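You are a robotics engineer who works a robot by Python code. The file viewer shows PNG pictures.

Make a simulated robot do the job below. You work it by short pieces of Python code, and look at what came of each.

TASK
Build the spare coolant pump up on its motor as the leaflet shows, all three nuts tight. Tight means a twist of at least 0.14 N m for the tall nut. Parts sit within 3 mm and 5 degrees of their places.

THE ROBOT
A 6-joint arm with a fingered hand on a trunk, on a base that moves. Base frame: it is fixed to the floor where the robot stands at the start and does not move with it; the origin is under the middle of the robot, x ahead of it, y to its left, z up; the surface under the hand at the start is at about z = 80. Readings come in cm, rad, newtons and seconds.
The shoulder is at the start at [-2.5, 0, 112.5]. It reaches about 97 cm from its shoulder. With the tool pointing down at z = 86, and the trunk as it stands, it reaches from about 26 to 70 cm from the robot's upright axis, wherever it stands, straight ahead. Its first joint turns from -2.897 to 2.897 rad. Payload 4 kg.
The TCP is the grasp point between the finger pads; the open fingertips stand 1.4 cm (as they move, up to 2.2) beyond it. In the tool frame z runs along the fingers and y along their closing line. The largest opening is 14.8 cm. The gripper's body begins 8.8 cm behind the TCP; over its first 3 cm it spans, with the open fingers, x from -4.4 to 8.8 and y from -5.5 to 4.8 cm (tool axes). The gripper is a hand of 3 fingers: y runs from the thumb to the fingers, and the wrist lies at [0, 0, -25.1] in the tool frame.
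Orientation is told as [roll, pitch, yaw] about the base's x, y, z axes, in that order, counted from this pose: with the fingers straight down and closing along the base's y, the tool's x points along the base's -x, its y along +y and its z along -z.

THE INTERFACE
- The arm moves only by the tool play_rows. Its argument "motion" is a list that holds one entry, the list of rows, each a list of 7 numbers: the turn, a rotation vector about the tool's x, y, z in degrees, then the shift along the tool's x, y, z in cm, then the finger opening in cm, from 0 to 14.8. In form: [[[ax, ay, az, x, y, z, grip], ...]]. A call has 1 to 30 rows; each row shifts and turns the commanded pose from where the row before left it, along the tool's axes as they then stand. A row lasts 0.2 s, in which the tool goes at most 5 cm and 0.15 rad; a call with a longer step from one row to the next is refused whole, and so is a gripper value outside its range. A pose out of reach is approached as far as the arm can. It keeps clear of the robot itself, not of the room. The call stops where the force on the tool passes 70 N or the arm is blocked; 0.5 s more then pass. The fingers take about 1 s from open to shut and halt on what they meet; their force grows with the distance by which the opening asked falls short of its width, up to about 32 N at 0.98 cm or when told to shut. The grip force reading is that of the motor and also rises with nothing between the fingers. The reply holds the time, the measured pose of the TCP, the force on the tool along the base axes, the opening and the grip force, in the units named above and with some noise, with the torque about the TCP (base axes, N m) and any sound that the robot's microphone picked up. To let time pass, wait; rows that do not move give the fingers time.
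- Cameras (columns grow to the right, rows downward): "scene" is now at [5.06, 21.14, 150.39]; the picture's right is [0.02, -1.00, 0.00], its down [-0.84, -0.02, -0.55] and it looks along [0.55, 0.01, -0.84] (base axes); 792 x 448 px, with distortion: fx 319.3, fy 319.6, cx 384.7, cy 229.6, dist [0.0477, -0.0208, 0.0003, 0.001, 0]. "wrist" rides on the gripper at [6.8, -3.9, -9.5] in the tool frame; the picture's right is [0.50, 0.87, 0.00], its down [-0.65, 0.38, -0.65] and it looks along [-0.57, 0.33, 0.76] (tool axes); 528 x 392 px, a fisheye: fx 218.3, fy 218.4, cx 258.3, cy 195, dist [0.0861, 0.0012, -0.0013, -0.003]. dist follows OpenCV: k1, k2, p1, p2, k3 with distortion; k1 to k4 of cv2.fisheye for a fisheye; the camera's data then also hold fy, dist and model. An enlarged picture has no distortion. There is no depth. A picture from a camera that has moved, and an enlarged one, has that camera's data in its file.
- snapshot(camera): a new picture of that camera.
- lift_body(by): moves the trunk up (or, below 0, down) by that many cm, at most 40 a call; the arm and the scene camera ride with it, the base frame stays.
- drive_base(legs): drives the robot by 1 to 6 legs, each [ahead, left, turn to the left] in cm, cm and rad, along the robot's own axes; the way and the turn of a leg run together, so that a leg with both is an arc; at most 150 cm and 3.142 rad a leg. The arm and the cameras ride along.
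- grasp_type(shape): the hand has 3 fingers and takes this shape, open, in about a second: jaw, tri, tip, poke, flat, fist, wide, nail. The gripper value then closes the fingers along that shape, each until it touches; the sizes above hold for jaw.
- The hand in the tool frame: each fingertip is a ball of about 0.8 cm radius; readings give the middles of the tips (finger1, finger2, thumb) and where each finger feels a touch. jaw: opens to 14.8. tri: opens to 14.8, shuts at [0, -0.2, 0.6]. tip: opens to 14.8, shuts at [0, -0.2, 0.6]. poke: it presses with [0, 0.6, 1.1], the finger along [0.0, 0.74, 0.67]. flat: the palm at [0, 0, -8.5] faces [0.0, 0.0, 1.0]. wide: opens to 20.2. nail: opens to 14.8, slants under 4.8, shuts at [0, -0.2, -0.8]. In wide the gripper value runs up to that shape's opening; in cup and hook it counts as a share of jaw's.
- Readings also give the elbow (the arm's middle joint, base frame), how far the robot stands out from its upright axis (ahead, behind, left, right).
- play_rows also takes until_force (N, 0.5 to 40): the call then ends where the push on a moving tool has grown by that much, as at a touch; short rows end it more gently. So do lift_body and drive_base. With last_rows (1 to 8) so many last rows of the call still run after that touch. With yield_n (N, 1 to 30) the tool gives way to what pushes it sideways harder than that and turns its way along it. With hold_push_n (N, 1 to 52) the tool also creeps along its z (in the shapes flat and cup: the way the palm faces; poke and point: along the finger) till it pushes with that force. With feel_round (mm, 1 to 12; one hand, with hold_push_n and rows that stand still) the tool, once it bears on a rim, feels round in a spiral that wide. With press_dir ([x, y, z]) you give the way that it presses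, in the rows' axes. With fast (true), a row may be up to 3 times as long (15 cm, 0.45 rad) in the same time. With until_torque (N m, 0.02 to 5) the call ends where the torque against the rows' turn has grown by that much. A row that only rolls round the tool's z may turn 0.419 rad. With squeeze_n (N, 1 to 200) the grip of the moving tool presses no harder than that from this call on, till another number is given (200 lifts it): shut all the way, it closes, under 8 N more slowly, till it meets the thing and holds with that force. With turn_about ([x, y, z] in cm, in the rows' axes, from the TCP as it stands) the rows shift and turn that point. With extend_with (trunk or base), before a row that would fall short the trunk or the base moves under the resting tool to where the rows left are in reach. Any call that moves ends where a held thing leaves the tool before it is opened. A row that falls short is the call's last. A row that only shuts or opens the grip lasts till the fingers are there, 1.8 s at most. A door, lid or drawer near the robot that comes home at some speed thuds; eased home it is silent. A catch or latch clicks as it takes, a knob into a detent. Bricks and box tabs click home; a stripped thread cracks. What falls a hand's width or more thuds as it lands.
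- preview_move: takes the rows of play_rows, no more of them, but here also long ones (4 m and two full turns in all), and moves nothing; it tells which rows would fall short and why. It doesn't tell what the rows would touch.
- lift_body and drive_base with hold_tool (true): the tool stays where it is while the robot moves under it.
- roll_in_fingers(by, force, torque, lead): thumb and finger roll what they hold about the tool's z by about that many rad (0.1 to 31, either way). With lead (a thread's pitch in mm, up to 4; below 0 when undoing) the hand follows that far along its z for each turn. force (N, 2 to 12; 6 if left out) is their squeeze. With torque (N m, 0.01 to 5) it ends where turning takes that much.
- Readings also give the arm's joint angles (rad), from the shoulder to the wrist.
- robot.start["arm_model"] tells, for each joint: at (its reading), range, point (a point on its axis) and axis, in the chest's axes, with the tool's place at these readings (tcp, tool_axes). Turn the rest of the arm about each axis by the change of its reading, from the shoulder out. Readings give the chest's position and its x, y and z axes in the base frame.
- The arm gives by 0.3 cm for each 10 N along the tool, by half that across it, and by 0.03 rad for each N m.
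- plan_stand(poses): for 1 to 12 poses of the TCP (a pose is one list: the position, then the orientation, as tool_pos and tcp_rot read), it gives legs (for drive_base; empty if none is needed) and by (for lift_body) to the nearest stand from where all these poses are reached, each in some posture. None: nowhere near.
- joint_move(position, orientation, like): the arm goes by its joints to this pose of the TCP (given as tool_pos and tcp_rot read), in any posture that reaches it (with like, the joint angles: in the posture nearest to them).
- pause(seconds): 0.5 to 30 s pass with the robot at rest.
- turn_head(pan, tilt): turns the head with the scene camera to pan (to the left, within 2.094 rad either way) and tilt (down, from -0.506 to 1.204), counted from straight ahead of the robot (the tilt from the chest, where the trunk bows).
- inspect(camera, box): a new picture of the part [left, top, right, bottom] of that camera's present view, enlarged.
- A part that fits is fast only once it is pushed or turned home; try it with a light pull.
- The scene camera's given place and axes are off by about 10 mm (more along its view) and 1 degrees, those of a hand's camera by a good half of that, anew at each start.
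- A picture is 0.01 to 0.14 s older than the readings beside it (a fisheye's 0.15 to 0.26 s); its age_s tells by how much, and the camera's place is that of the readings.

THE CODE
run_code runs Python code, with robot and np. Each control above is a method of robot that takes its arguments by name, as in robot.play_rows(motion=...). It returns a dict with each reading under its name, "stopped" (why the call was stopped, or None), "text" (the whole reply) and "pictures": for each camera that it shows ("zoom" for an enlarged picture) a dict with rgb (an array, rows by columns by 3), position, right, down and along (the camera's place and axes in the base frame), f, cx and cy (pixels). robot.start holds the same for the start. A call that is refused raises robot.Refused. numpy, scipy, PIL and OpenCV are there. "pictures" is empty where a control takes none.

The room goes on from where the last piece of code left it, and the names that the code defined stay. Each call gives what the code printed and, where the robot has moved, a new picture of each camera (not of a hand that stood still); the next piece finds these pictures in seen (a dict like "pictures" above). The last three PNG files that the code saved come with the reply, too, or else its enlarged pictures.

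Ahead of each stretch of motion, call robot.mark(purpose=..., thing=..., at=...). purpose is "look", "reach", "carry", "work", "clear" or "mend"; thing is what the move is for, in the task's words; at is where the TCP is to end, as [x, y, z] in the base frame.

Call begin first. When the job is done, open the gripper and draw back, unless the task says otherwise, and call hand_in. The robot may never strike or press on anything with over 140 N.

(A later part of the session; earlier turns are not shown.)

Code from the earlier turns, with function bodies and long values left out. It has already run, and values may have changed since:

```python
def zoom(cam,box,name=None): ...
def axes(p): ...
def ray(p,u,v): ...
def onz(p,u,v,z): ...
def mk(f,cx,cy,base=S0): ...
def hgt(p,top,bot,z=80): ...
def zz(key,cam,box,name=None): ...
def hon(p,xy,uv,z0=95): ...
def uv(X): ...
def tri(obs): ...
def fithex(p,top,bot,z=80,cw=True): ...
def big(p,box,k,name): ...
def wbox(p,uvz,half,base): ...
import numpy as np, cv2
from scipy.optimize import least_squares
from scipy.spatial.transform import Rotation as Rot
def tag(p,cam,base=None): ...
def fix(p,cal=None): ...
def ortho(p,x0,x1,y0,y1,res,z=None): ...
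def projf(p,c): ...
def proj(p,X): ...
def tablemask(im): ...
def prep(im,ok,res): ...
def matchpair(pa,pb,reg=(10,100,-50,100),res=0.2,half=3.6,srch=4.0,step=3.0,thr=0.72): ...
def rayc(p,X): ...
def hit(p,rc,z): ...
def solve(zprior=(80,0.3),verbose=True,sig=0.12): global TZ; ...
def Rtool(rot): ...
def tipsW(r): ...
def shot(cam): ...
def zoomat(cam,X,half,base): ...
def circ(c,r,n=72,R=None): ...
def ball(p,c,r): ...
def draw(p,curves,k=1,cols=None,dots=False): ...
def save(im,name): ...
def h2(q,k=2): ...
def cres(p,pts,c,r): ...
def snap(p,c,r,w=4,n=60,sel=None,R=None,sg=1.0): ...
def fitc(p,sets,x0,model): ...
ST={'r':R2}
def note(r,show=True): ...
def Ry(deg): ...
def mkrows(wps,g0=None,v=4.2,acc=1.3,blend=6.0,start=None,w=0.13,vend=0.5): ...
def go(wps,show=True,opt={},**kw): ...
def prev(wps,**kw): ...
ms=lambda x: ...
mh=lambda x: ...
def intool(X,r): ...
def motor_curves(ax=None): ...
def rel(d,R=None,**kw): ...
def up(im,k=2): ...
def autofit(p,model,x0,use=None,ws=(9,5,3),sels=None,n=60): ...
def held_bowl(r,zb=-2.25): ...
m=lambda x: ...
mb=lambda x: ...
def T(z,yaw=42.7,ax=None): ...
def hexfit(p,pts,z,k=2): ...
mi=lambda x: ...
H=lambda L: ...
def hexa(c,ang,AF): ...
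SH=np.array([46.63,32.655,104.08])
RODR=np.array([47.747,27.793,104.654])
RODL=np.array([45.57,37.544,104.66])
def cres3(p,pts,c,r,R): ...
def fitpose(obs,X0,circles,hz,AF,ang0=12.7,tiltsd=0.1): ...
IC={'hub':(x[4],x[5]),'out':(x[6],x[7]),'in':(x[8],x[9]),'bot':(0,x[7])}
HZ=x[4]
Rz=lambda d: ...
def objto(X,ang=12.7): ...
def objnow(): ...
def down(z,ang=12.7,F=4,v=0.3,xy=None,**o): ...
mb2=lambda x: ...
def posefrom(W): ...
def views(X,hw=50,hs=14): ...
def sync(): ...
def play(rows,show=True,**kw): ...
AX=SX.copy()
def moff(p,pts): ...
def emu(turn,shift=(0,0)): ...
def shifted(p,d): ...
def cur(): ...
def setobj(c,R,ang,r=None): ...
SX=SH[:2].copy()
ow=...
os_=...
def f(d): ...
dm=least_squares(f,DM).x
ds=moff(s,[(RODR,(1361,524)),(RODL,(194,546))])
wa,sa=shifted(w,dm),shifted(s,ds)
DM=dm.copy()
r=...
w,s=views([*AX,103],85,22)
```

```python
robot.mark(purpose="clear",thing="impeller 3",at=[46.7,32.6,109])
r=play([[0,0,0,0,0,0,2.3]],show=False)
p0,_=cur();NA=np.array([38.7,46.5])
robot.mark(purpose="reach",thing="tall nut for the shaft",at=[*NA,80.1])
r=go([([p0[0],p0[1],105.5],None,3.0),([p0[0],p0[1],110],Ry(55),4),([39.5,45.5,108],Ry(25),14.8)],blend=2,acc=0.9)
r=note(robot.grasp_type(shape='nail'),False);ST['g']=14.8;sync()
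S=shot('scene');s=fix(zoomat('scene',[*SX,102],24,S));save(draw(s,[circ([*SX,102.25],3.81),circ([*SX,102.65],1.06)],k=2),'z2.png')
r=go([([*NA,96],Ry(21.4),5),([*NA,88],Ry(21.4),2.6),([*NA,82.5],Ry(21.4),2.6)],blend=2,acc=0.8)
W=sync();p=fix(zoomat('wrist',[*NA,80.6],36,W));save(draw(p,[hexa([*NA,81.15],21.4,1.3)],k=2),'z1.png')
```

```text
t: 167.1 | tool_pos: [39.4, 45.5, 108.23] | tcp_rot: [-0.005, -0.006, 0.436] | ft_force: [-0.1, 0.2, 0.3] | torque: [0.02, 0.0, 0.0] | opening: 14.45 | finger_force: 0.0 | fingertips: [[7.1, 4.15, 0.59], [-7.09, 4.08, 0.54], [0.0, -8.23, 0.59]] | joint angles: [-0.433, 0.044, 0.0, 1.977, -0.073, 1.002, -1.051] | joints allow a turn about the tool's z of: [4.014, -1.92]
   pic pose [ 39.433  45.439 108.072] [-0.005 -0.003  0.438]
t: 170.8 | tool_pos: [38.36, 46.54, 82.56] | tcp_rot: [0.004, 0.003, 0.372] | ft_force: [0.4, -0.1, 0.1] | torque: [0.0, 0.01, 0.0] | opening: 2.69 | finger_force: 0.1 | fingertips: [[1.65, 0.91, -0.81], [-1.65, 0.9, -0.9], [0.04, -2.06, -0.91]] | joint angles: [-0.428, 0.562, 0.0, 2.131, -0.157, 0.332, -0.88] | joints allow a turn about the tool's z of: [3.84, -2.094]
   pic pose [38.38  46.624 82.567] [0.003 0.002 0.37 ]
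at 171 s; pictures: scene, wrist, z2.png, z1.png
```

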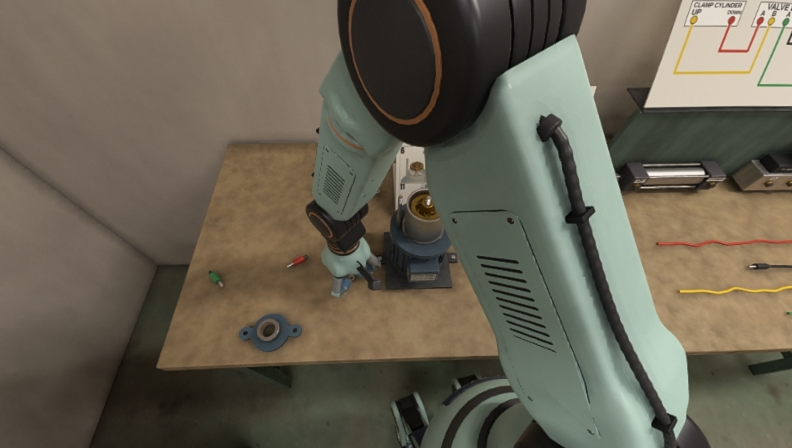

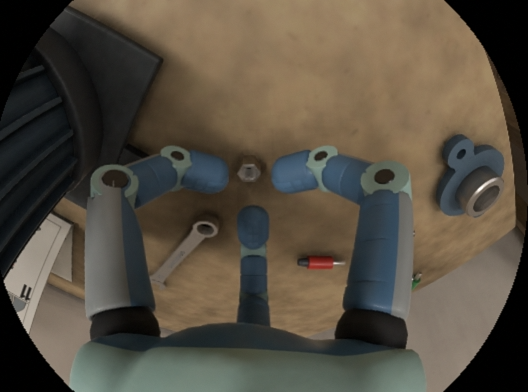

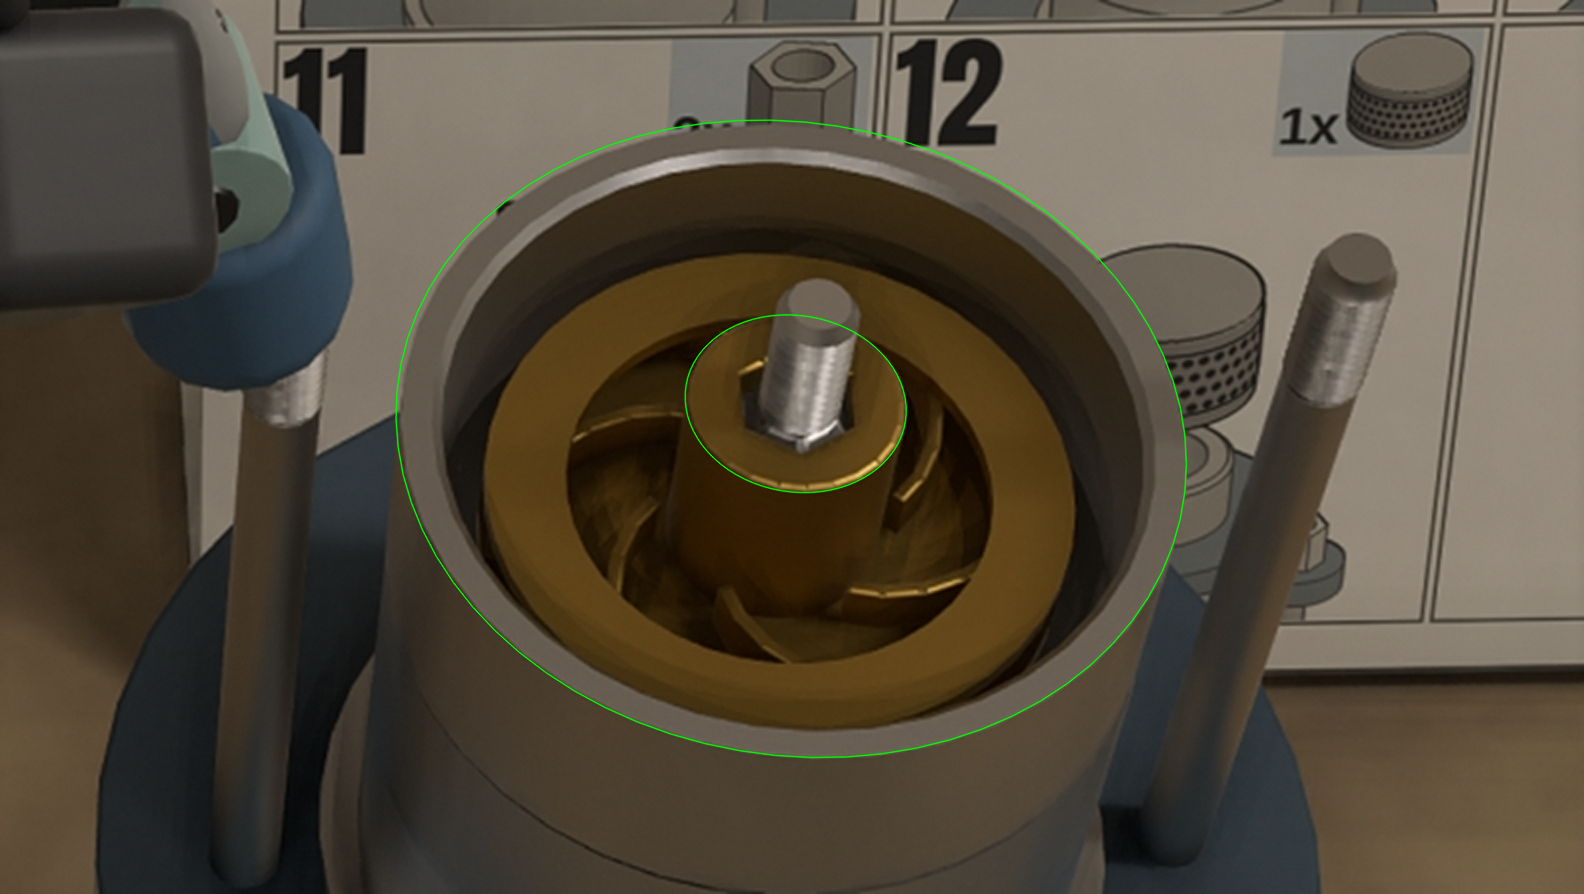

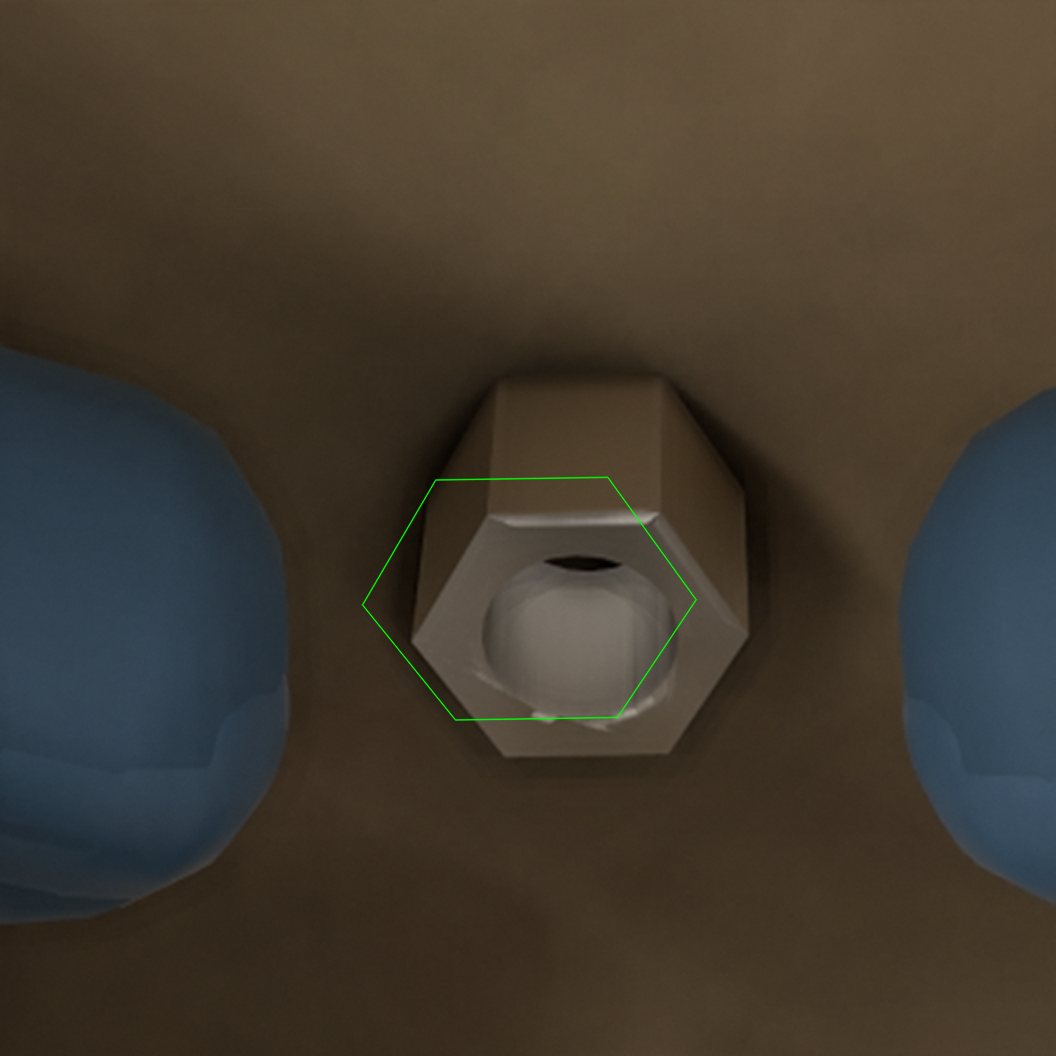

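```python
DMM=np.array([-0.12,0.12,0.03]);DM=np.zeros(3)
x=fithex(p,H([(490,516),(659,513),(749,635),(669,753),(504,757),(411,640)]),{0:h2((500,380)),1:h2((664,376)),2:h2((744,490))})
def picknut(xy,yaw,g=2.4,R=None):
    R=Ry(yaw) if R is None else R
    r=go([([*xy,80.45],R,g)],v=0.6,acc=0.3,opt=dict(until_force=3))
    if not r['stopped']:
        p0,R0=cur();d=np.r_[0.7*(xy-p0[:2]),-0.2]
        r=play([[0,0,0,*(R0.T@d),g]]+[[0,0,0,*(R0.T@[0,0,-0.15]),g]]*4,until_force=2.5)
    return r
r=picknut(x[:2],21.4)
W=sync();p=fix(zoomat('wrist',r['tool_pos'],40,W));save(draw(p,[hexa([*x[:2],81.15],21.4,1.3)],k=2),'z1.png');print(intool([*x[:2],80],r))
```

```text
xy [38.633 46.781] corner deg 21.5 AF 1.317 h 1.185 h/AF 0.9 rms 0.76
t: 172.2 | tool_pos: [38.83, 46.9, 80.57] | tcp_rot: [0.004, 0.005, 0.372] | ft_force: [-0.4, -0.1, 0.3] | torque: [0.02, 0.03, 0.03] | opening: 2.43 | finger_force: 0.0 | fingertips: [[1.65, 1.06, -0.76], [-1.65, 0.99, -0.79], [-0.03, -2.0, -0.79]] | joint angles: [-0.424, 0.62, 0.0, 2.107, -0.173, 0.298, -0.869] | joints allow a turn about the tool's z of: [3.84, -2.094]
   pic pose [38.73  46.769 80.543] [0.002 0.004 0.371]
t: 173.6 | tool_pos: [38.77, 47.02, 79.95] | tcp_rot: [0.004, 0.003, 0.372] | ft_force: [0.6, 0.4, 0.9] | torque: [0.02, 0.0, -0.01] | opening: 2.41 | finger_force: 0.0 | fingertips: [[1.65, 1.06, -0.76], [-1.83, 0.96, -0.75], [-0.03, -2.0, -0.79]] | touch: [-, -, [0.06, -2.05, 0.09]] | joint angles: [-0.426, 0.632, 0.0, 2.105, -0.18, 0.288, -0.859] | joints allow a turn about the tool's z of: [3.84, -2.094] | stopped in row 5: the force on the tool changed by as much as was asked; the commanded pose now lies on the row's line, as far along as the tool got
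   pic pose [38.699 46.96  79.945] [0.003 0.004 0.371]
[ 0.126 -0.143 -0.055]
at 174 s; pictures: scene, wrist, z1.png
```

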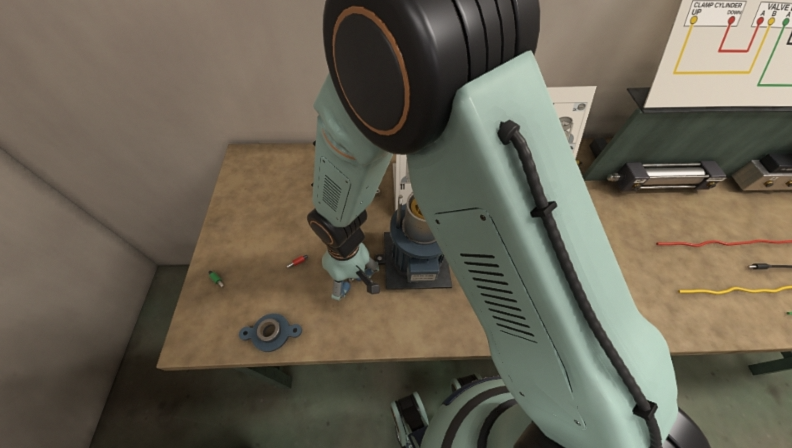

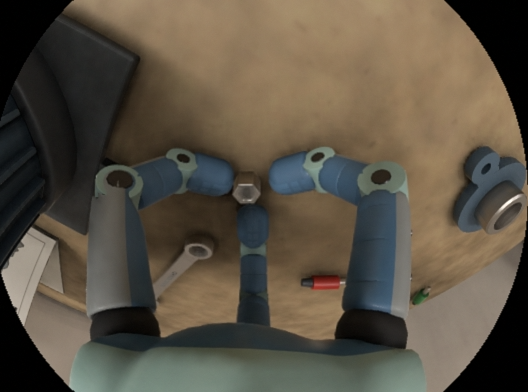

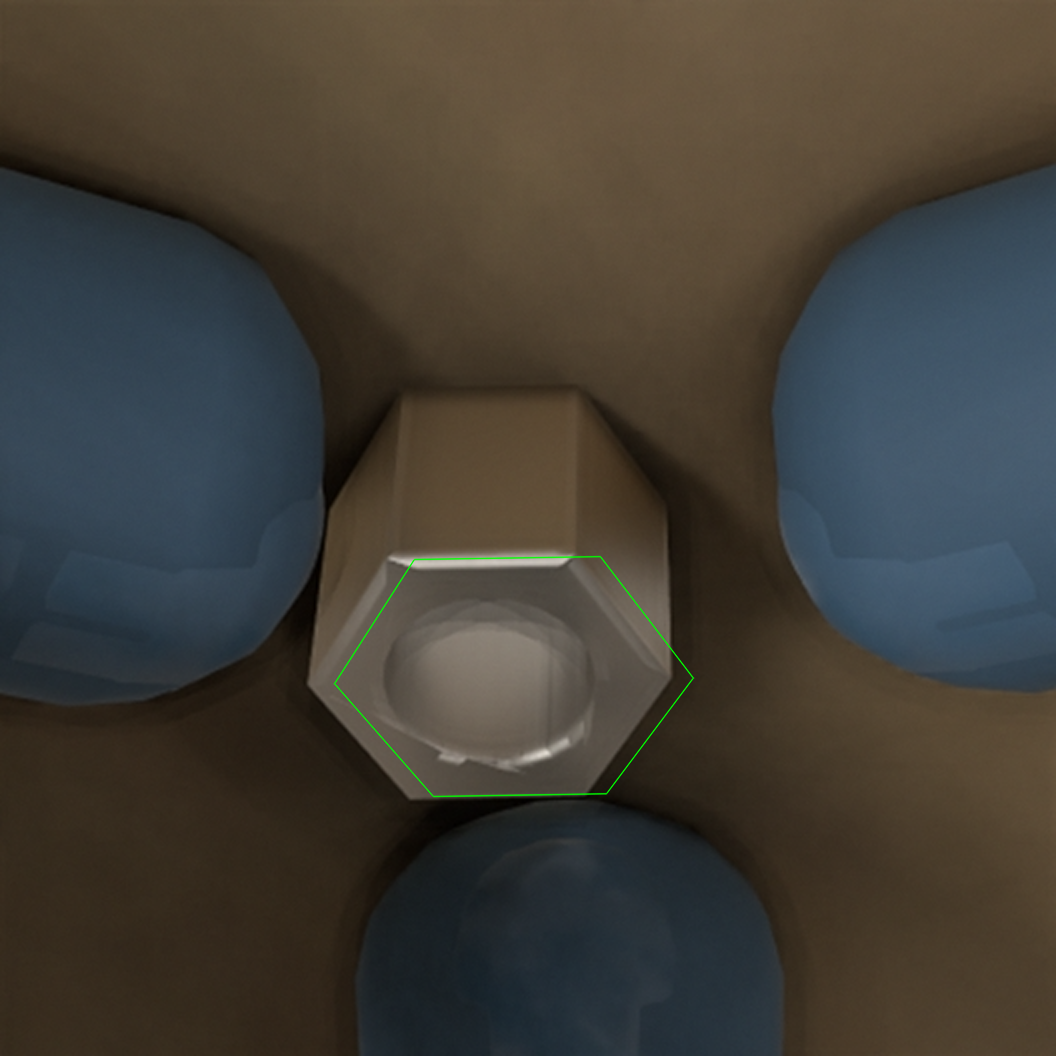

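```python
r=play([[0,0,0,0.08,-0.18,-0.1,2.4],[0,0,0,0,0,0,0],[0,0,0,0,0,0,0]],squeeze_n=6)
robot.mark(purpose="carry",thing="tall nut for the shaft",at=[*SX,104.0])
r=play([[0,0,0,0,0,-0.8,0]]*3)
W=sync();p=fix(zoomat('wrist',r['tool_pos'],40,W));save(up(p['rgb']),'z1.png')
```

```text
t: 175.0 | tool_pos: [38.73, 46.7, 80.07] | tcp_rot: [0.004, 0.003, 0.372] | ft_force: [0.7, -0.8, 0.7] | mean force: [-0.18, 0.19, 0.51] | torque: [-0.02, -0.03, 0.01] | opening: 1.01 | finger_force: 5.6 | fingertips: [[0.94, 0.6, -0.83], [-1.09, 0.59, -0.9], [0.05, -1.28, -0.86]] | touch: [[0.51, 0.31, -0.83], [-0.64, 0.35, -0.9], [0.01, -0.71, -0.88]] | joint angles: [-0.421, 0.628, 0.0, 2.112, -0.18, 0.284, -0.864] | joints allow a turn about the tool's z of: [3.84, -2.094]
   pic pose [38.789 46.497 79.954] [0.003 0.002 0.373]
t: 176.0 | tool_pos: [38.61, 46.68, 82.67] | tcp_rot: [0.004, 0.003, 0.372] | ft_force: [-0.2, 0.6, -0.4] | torque: [0.01, 0.0, 0.03] | opening: 1.02 | finger_force: 6.2 | fingertips: [[1.04, 0.44, -0.95], [-1.09, 0.59, -0.9], [0.05, -1.28, -0.86]] | touch: [[0.48, 0.16, -0.84], [-0.6, 0.27, -0.91], [0.03, -0.68, -0.95]] | joint angles: [-0.428, 0.562, 0.0, 2.126, -0.157, 0.335, -0.883] | joints allow a turn about the tool's z of: [3.84, -2.094]
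   pic pose [38.652 46.668 82.552] [0.004 0.002 0.37 ]
at 176 s; pictures: scene, wrist, z1.png
```

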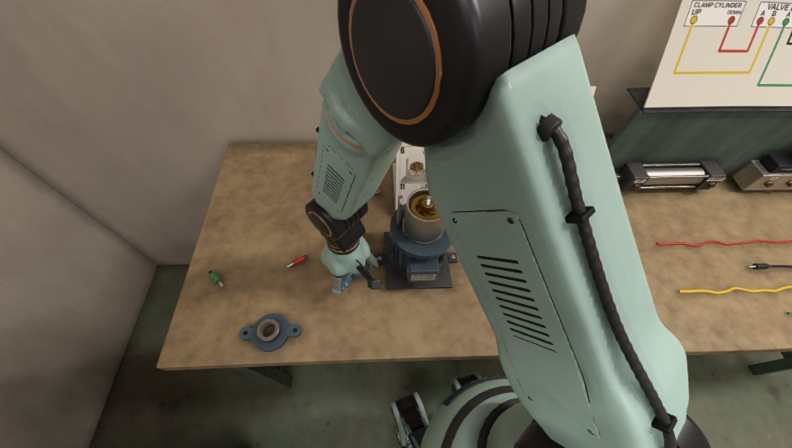

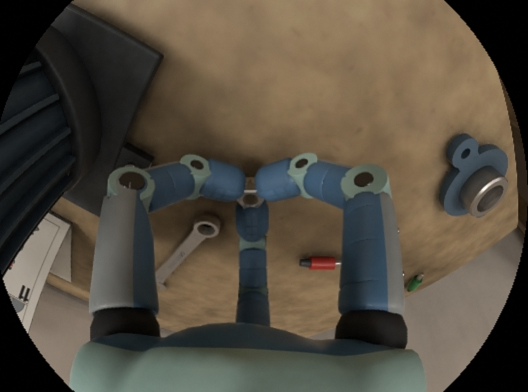

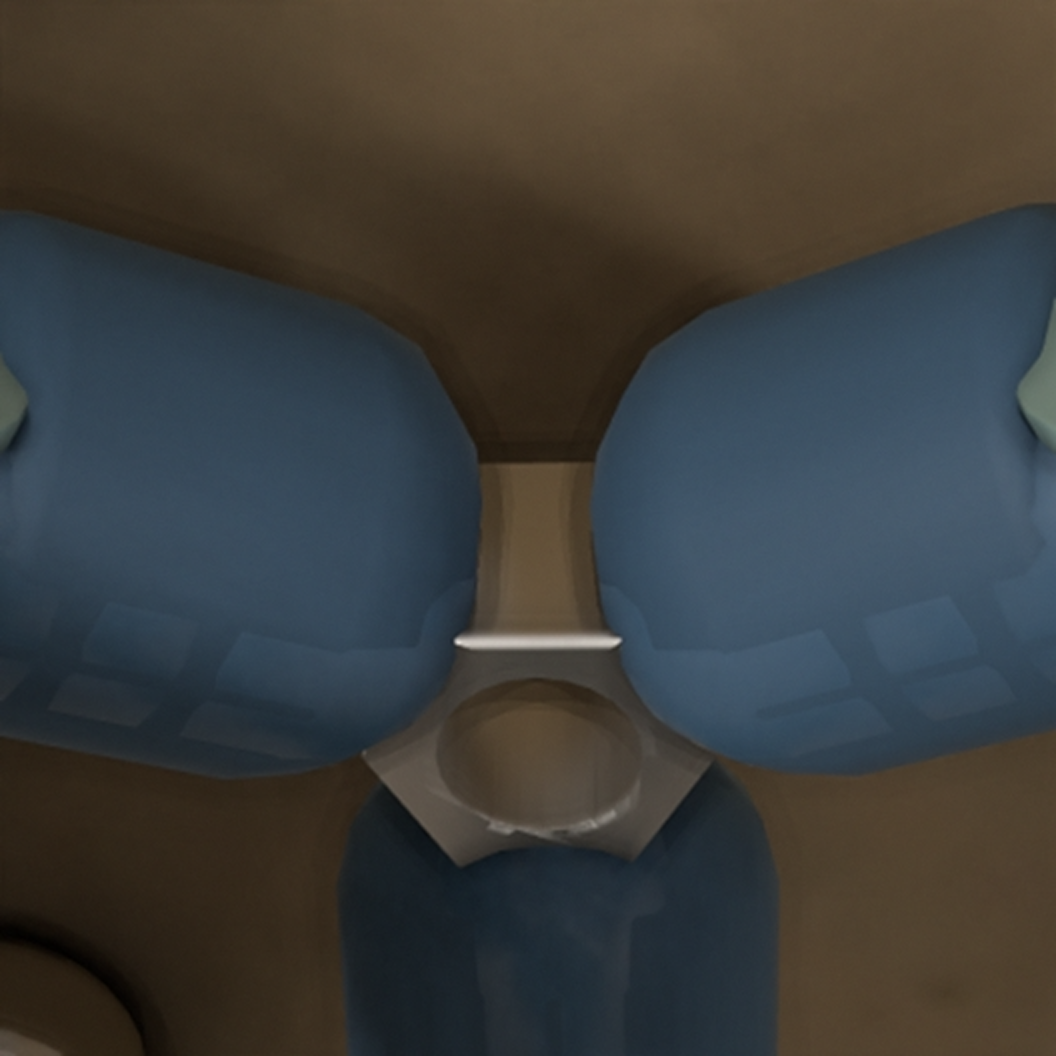

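```python
DM=DMM.copy();HELD=np.array([-0.03,-0.05,-0.03]);AX=SH[:2].copy()
wp=[([38,47,101],Ry(45),None),([41,41,111],Ry(80),None),(T(109.0,102.7),Ry(102.7),None),(T(105.1,102.7),Ry(102.7),None)]
prev(wp,acc=0.7,blend=5)
r=go(wp,acc=0.7,blend=5)
w,s=views([*AX,104.6],75,20);save(up(w['rgb']),'z1.png');save(up(s['rgb']),'z2.png')
```

```text
19 every row is in reach
fingertips at the last pose, as now bent (base frame): [[46.2, 31.8, 106.0], [45.7, 33.8, 106.0], [47.8, 33.2, 106.0]]
t: 180.0 | tool_pos: [46.3, 33.05, 105.01] | tcp_rot: [0.002, 0.005, 1.797] | ft_force: [-0.3, 0.5, 0.0] | torque: [0.01, 0.0, -0.01] | opening: 1.02 | finger_force: 5.6 | fingertips: [[1.07, 0.53, -0.8], [-1.17, 0.54, -0.85], [0.05, -1.28, -0.86]] | touch: [[0.45, 0.22, -0.83], [-0.59, 0.36, -0.75], [0.01, -0.71, -0.88]] | joint angles: [-0.051, 0.007, 0.0, 2.115, -0.016, 0.89, -2.82] | joints allow a turn about the tool's z of: [5.76, -0.175]
   pic pose [ 46.217  33.025 104.999] [0.002 0.007 1.799]
settled [ 46.217  33.025 104.999] [0.002 0.007 1.799] zoom pose diff [0. 0. 0.]
at 180 s; pictures: scene, wrist, z1.png, z2.png
```

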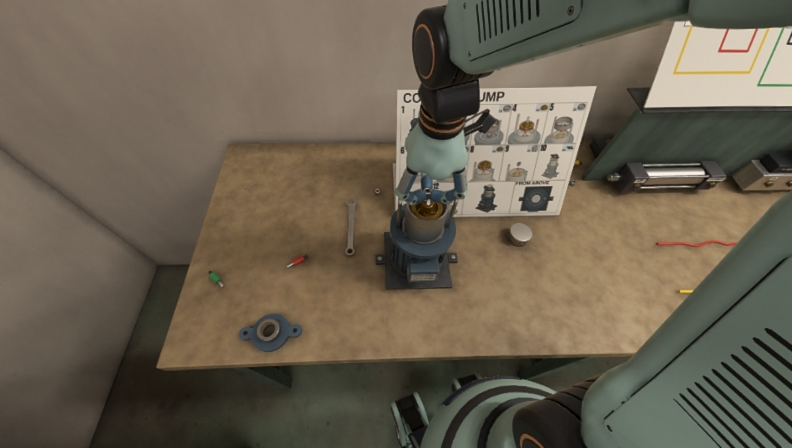

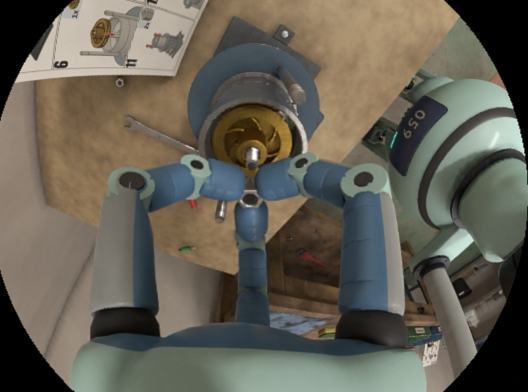

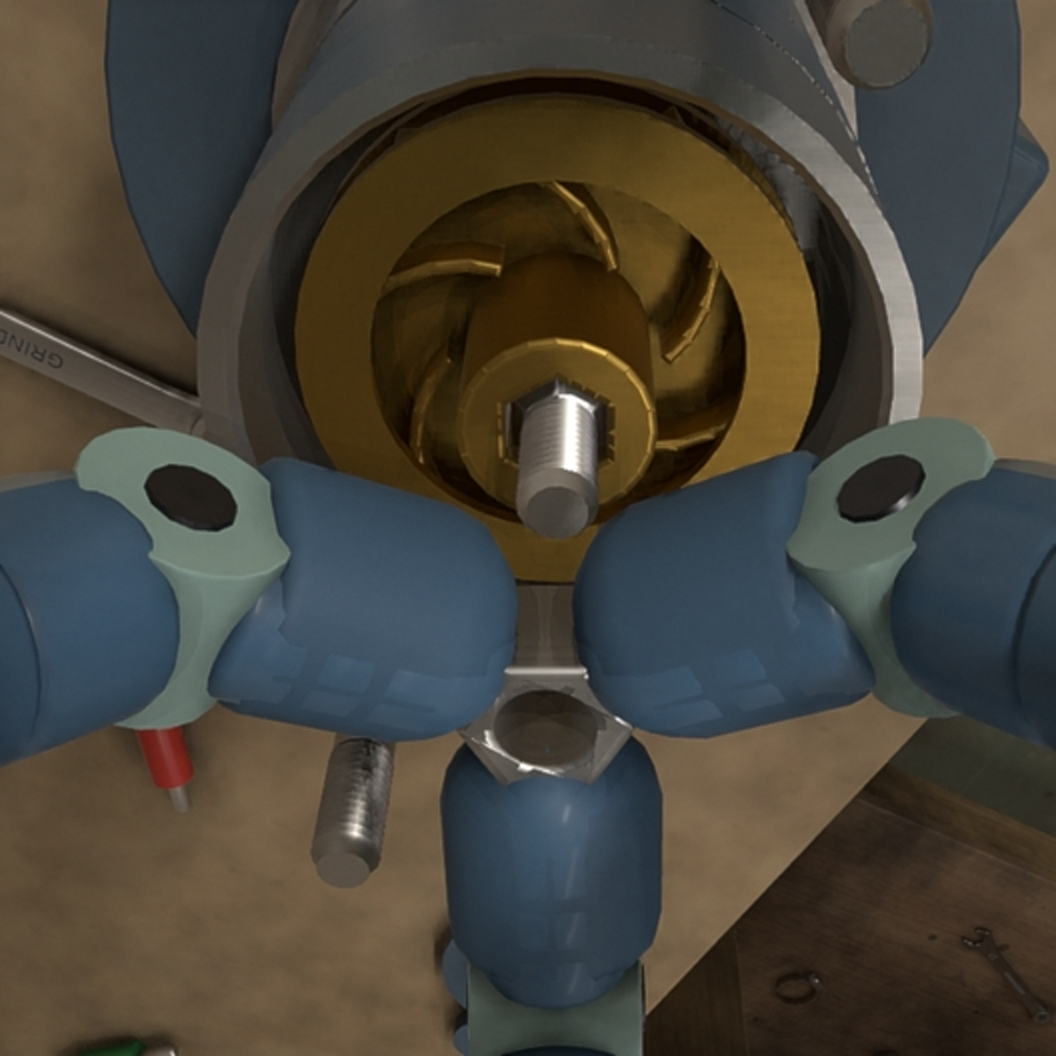

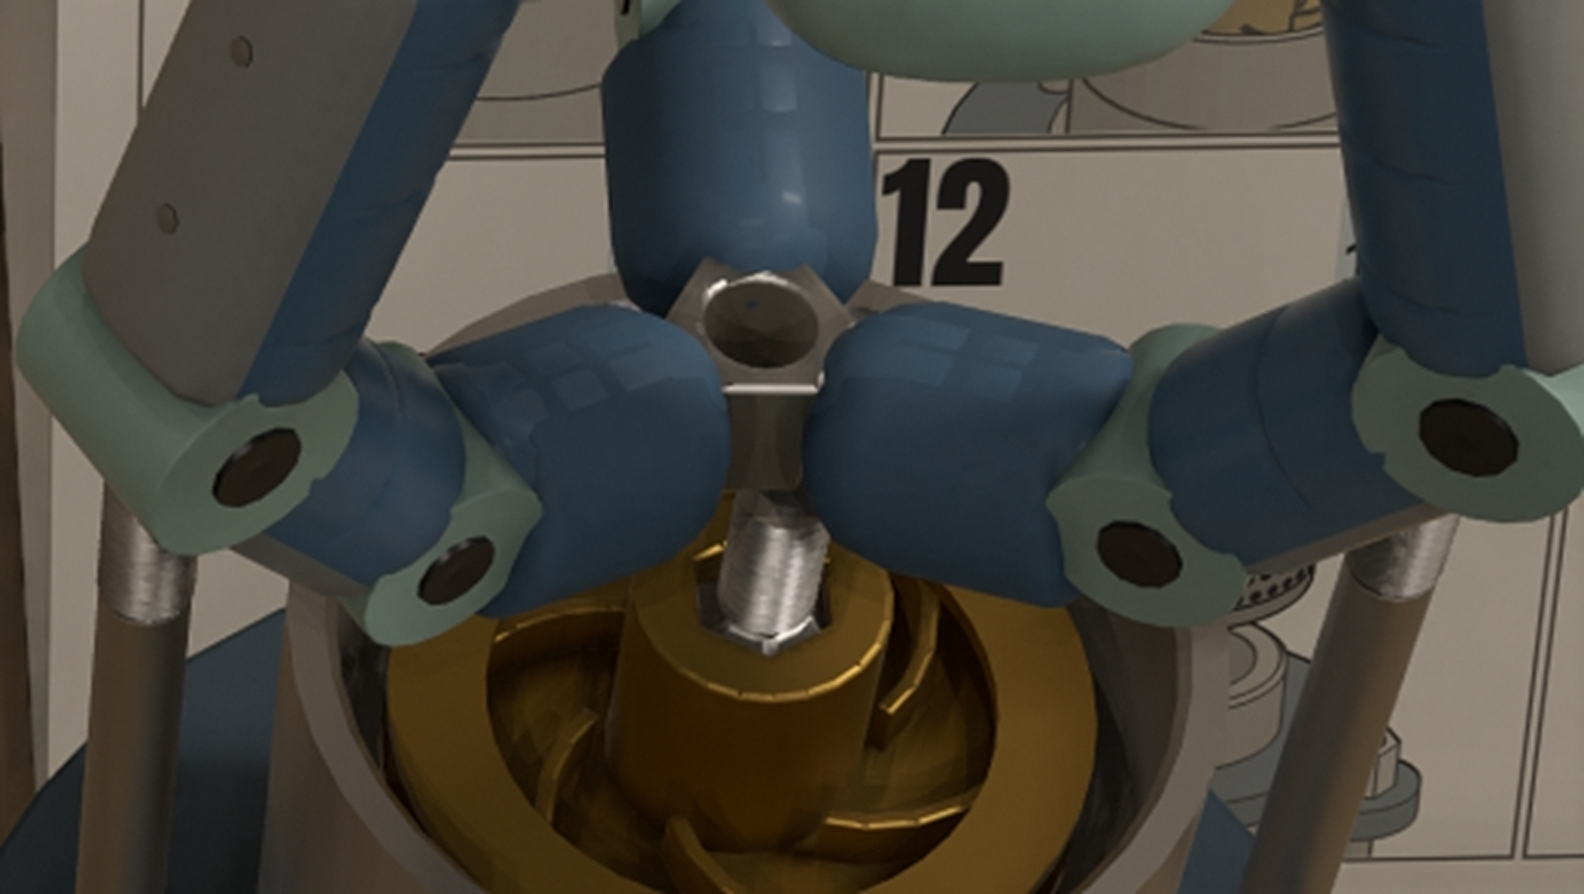

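```python
HUB=np.r_[SX,102.66]
dm=moff(w,[(SH,(557,512)),(RODR,(884,42)),(RODL,(344,869)),(HUB,(559,428))])
def f(d): return np.r_[cres(s,H([(635,590),(893,600),(765,702),(700,682),(840,680)]),HUB+d,1.06),cres(s,H([(387,700),(1097,720)]),HUB+d-[0,0,1.43],2.92),(d-ds)/0.1]
so=least_squares(f,ds);ds2=so.x;print('scene off',ds2,so.fun.round(1))
wa,sa=shifted(w,dm),shifted(s,ds2)
print(tri([(wa,h2((546,729))),(sa,h2((761,324)))]))
def fitnut(obs,X0,ang0,h=1.18,tiltsd=0.03):
    def f(x):
        R=Rot.from_rotvec([x[3],x[4],0]).as_matrix();res=[x[3]/tiltsd,x[4]/tiltsd]
        for p,o in obs:
            q=proj(p,x[:3]+hexa([0,0,h],x[5],1.31)[:6]@R.T)
            for u in H(o.get('top',[])): res+=list(q[np.linalg.norm(q-u,axis=1).argmin()]-u)
            qb=proj(p,x[:3]+hexa([0,0,0],x[5],1.31)[:6]@R.T)
            for u in H(o.get('edge',[])):
                ds_=[]
                for i in range(6):
                    a,b=qb[i],qb[(i+1)%6];t_=np.clip((u-a)@(b-a)/((b-a)@(b-a)),0,1);ds_.append((np.linalg.norm(a+t_*(b-a)-u),((b-a)[0]*(u-a)[1]-(b-a)[1]*(u-a)[0])/np.linalg.norm(b-a)))
                res.append(min(ds_)[1])
            if 'c' in o: res+=list(proj(p,x[:3]+R[:,2]*h)[0]-h2(o['c']))
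        return res
    so=least_squares(f,[*X0,0,0,ang0],loss='soft_l1',x_scale=[.1,.1,.1,.02,.02,2]);x=so.x;R=Rot.from_rotvec([x[3],x[4],0]).as_matrix()
    print('nut base',x[:3],'top',x[:3]+R[:,2]*h,'tilt',np.degrees(x[3:5]),'ang',round(x[5],1),'res',np.abs(so.fun).mean().round(2))
    return x[:3],R,x[5],[draw(p,[x[:3]+hexa([0,0,z_],x[5],1.31)@R.T for z_ in (0,h)],k=2) for p,o in obs]
c,R,ang,ims=fitnut([(wa,dict(top=[(503,668),(588,669),(634,729),(592,782),(502,783),(458,729)],edge=[(545,584)],c=(546,729))),(sa,dict(top=[(705,258),(808,262),(859,323),(820,389),(720,386),(665,319)],edge=[(765,488)],c=(761,324)))],[46.4,32.9,105],42.7)
save(ims[0],'z1.png');save(ims[1],'z2.png')
```

```text
motor offset [-0.21  -0.024 -0.315] res [ 0.6 -1.6  1.   0.3 -2.4 -1.6  0.3  2.8]
scene off [ 0.094 -0.008 -0.094] [ 2.1  1.2 -1.6 -0.   1.7  0.9  0.9  0.4  0.4 -0.9]
(array([ 46.228,  33.146, 106.489]), [0.06, 0.06])
nut base [ 46.18   33.126 105.328] top [ 46.208  33.116 106.507] tilt [0.507 1.323] ang 41.2 res 2.2
at 180 s; pictures: z1.png, z2.png
```

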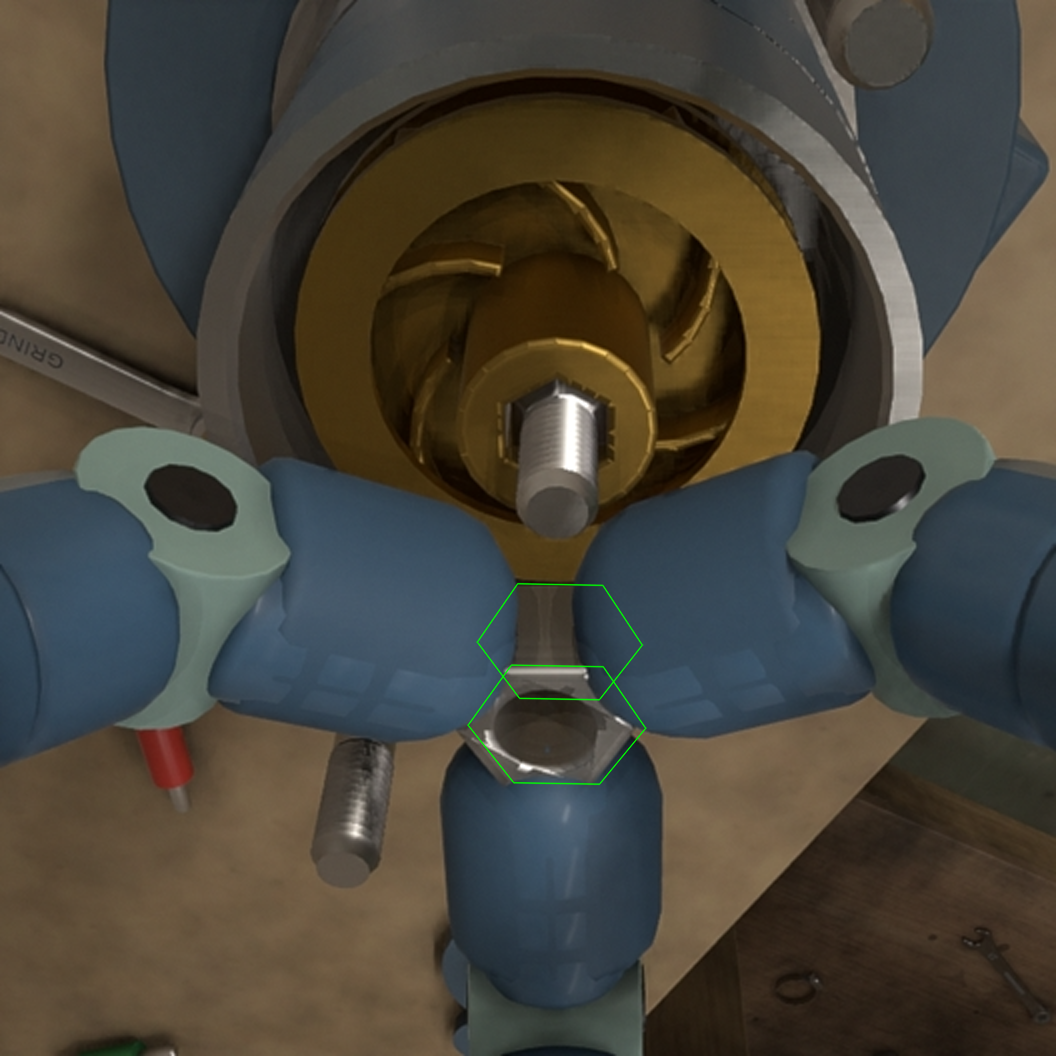

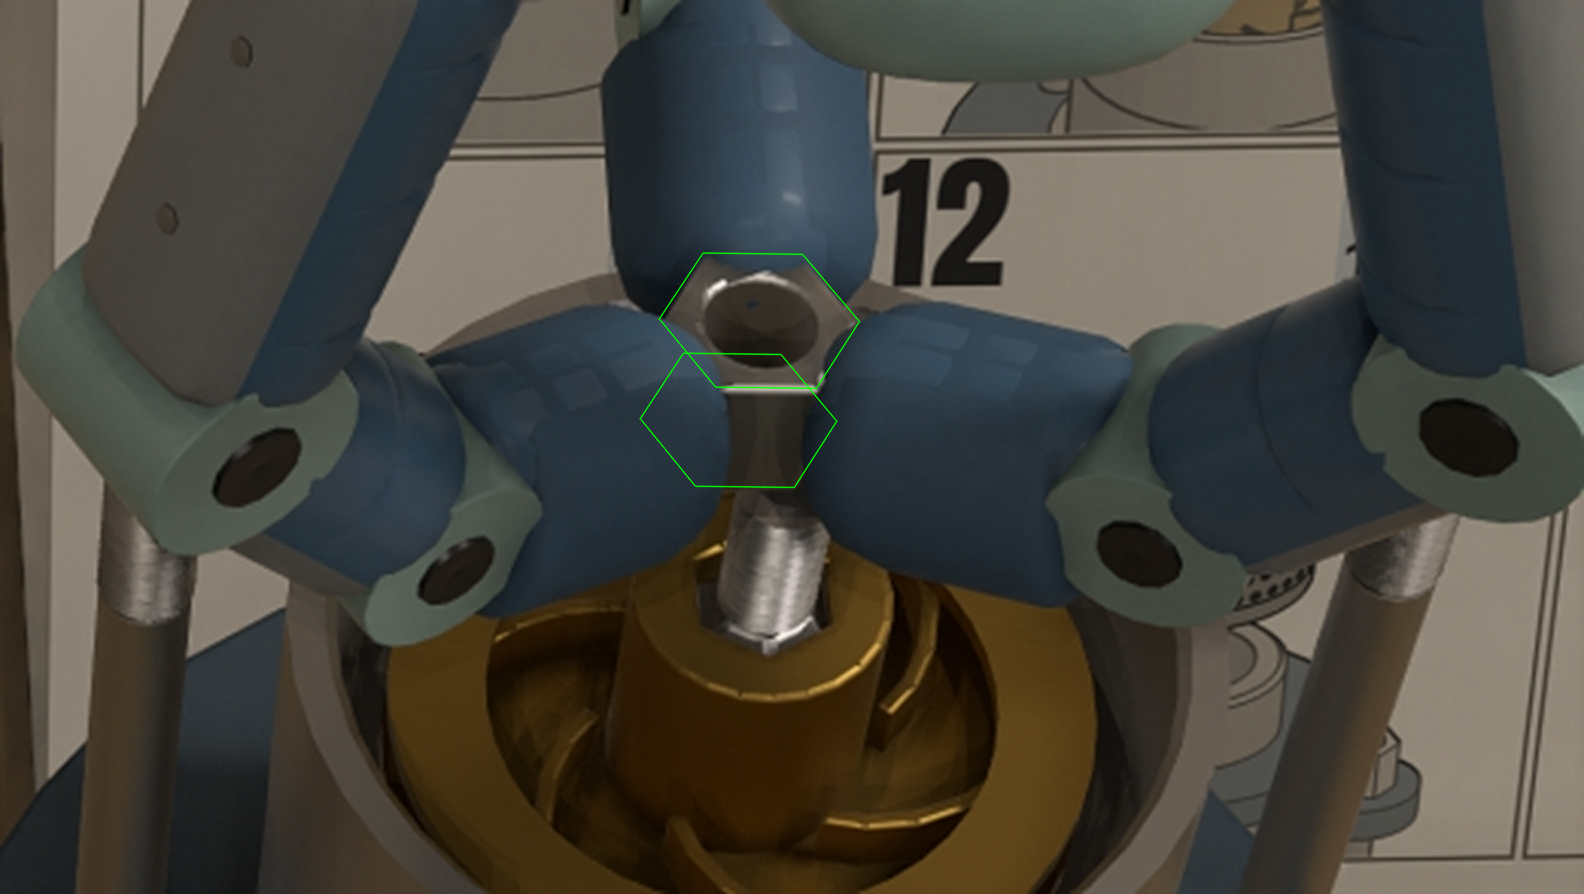

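```python
DM=dm.copy();p0,_=cur()
d=np.array([46.63-46.25,32.655-33.11])
r=go([(p0+[*d,-0.3],Ry(102.7),None),(p0+[*d,-0.85],Ry(102.7),None)],v=0.25,acc=0.2,blend=.15,opt=dict(until_force=2))
w,s=views([*AX,104.6],75,20);save(up(w['rgb']),'z1.png');save(up(s['rgb']),'z2.png')
```

```text
t: 181.5 | tool_pos: [46.97, 32.38, 104.27] | tcp_rot: [0.001, 0.0, 1.791] | ft_force: [0.0, 0.2, 1.1] | torque: [-0.01, 0.01, 0.0] | opening: 1.01 | finger_force: 6.2 | fingertips: [[1.07, 0.53, -0.8], [-1.2, 0.54, -0.87], [0.05, -1.28, -0.86]] | touch: [[0.46, 0.18, -0.74], [-0.53, 0.35, -0.9], [-0.01, -0.76, -0.89]] | joint angles: [-0.026, 0.021, 0.0, 2.122, -0.003, 0.866, -2.845] | joints allow a turn about the tool's z of: [5.76, -0.175]
   pic pose [ 46.834  32.352 104.261] [-0.     0.001  1.791]
settled [ 46.834  32.352 104.261] [-0.     0.001  1.791] zoom pose diff [0. 0. 0.]
at 182 s; pictures: scene, wrist, z1.png, z2.png
```

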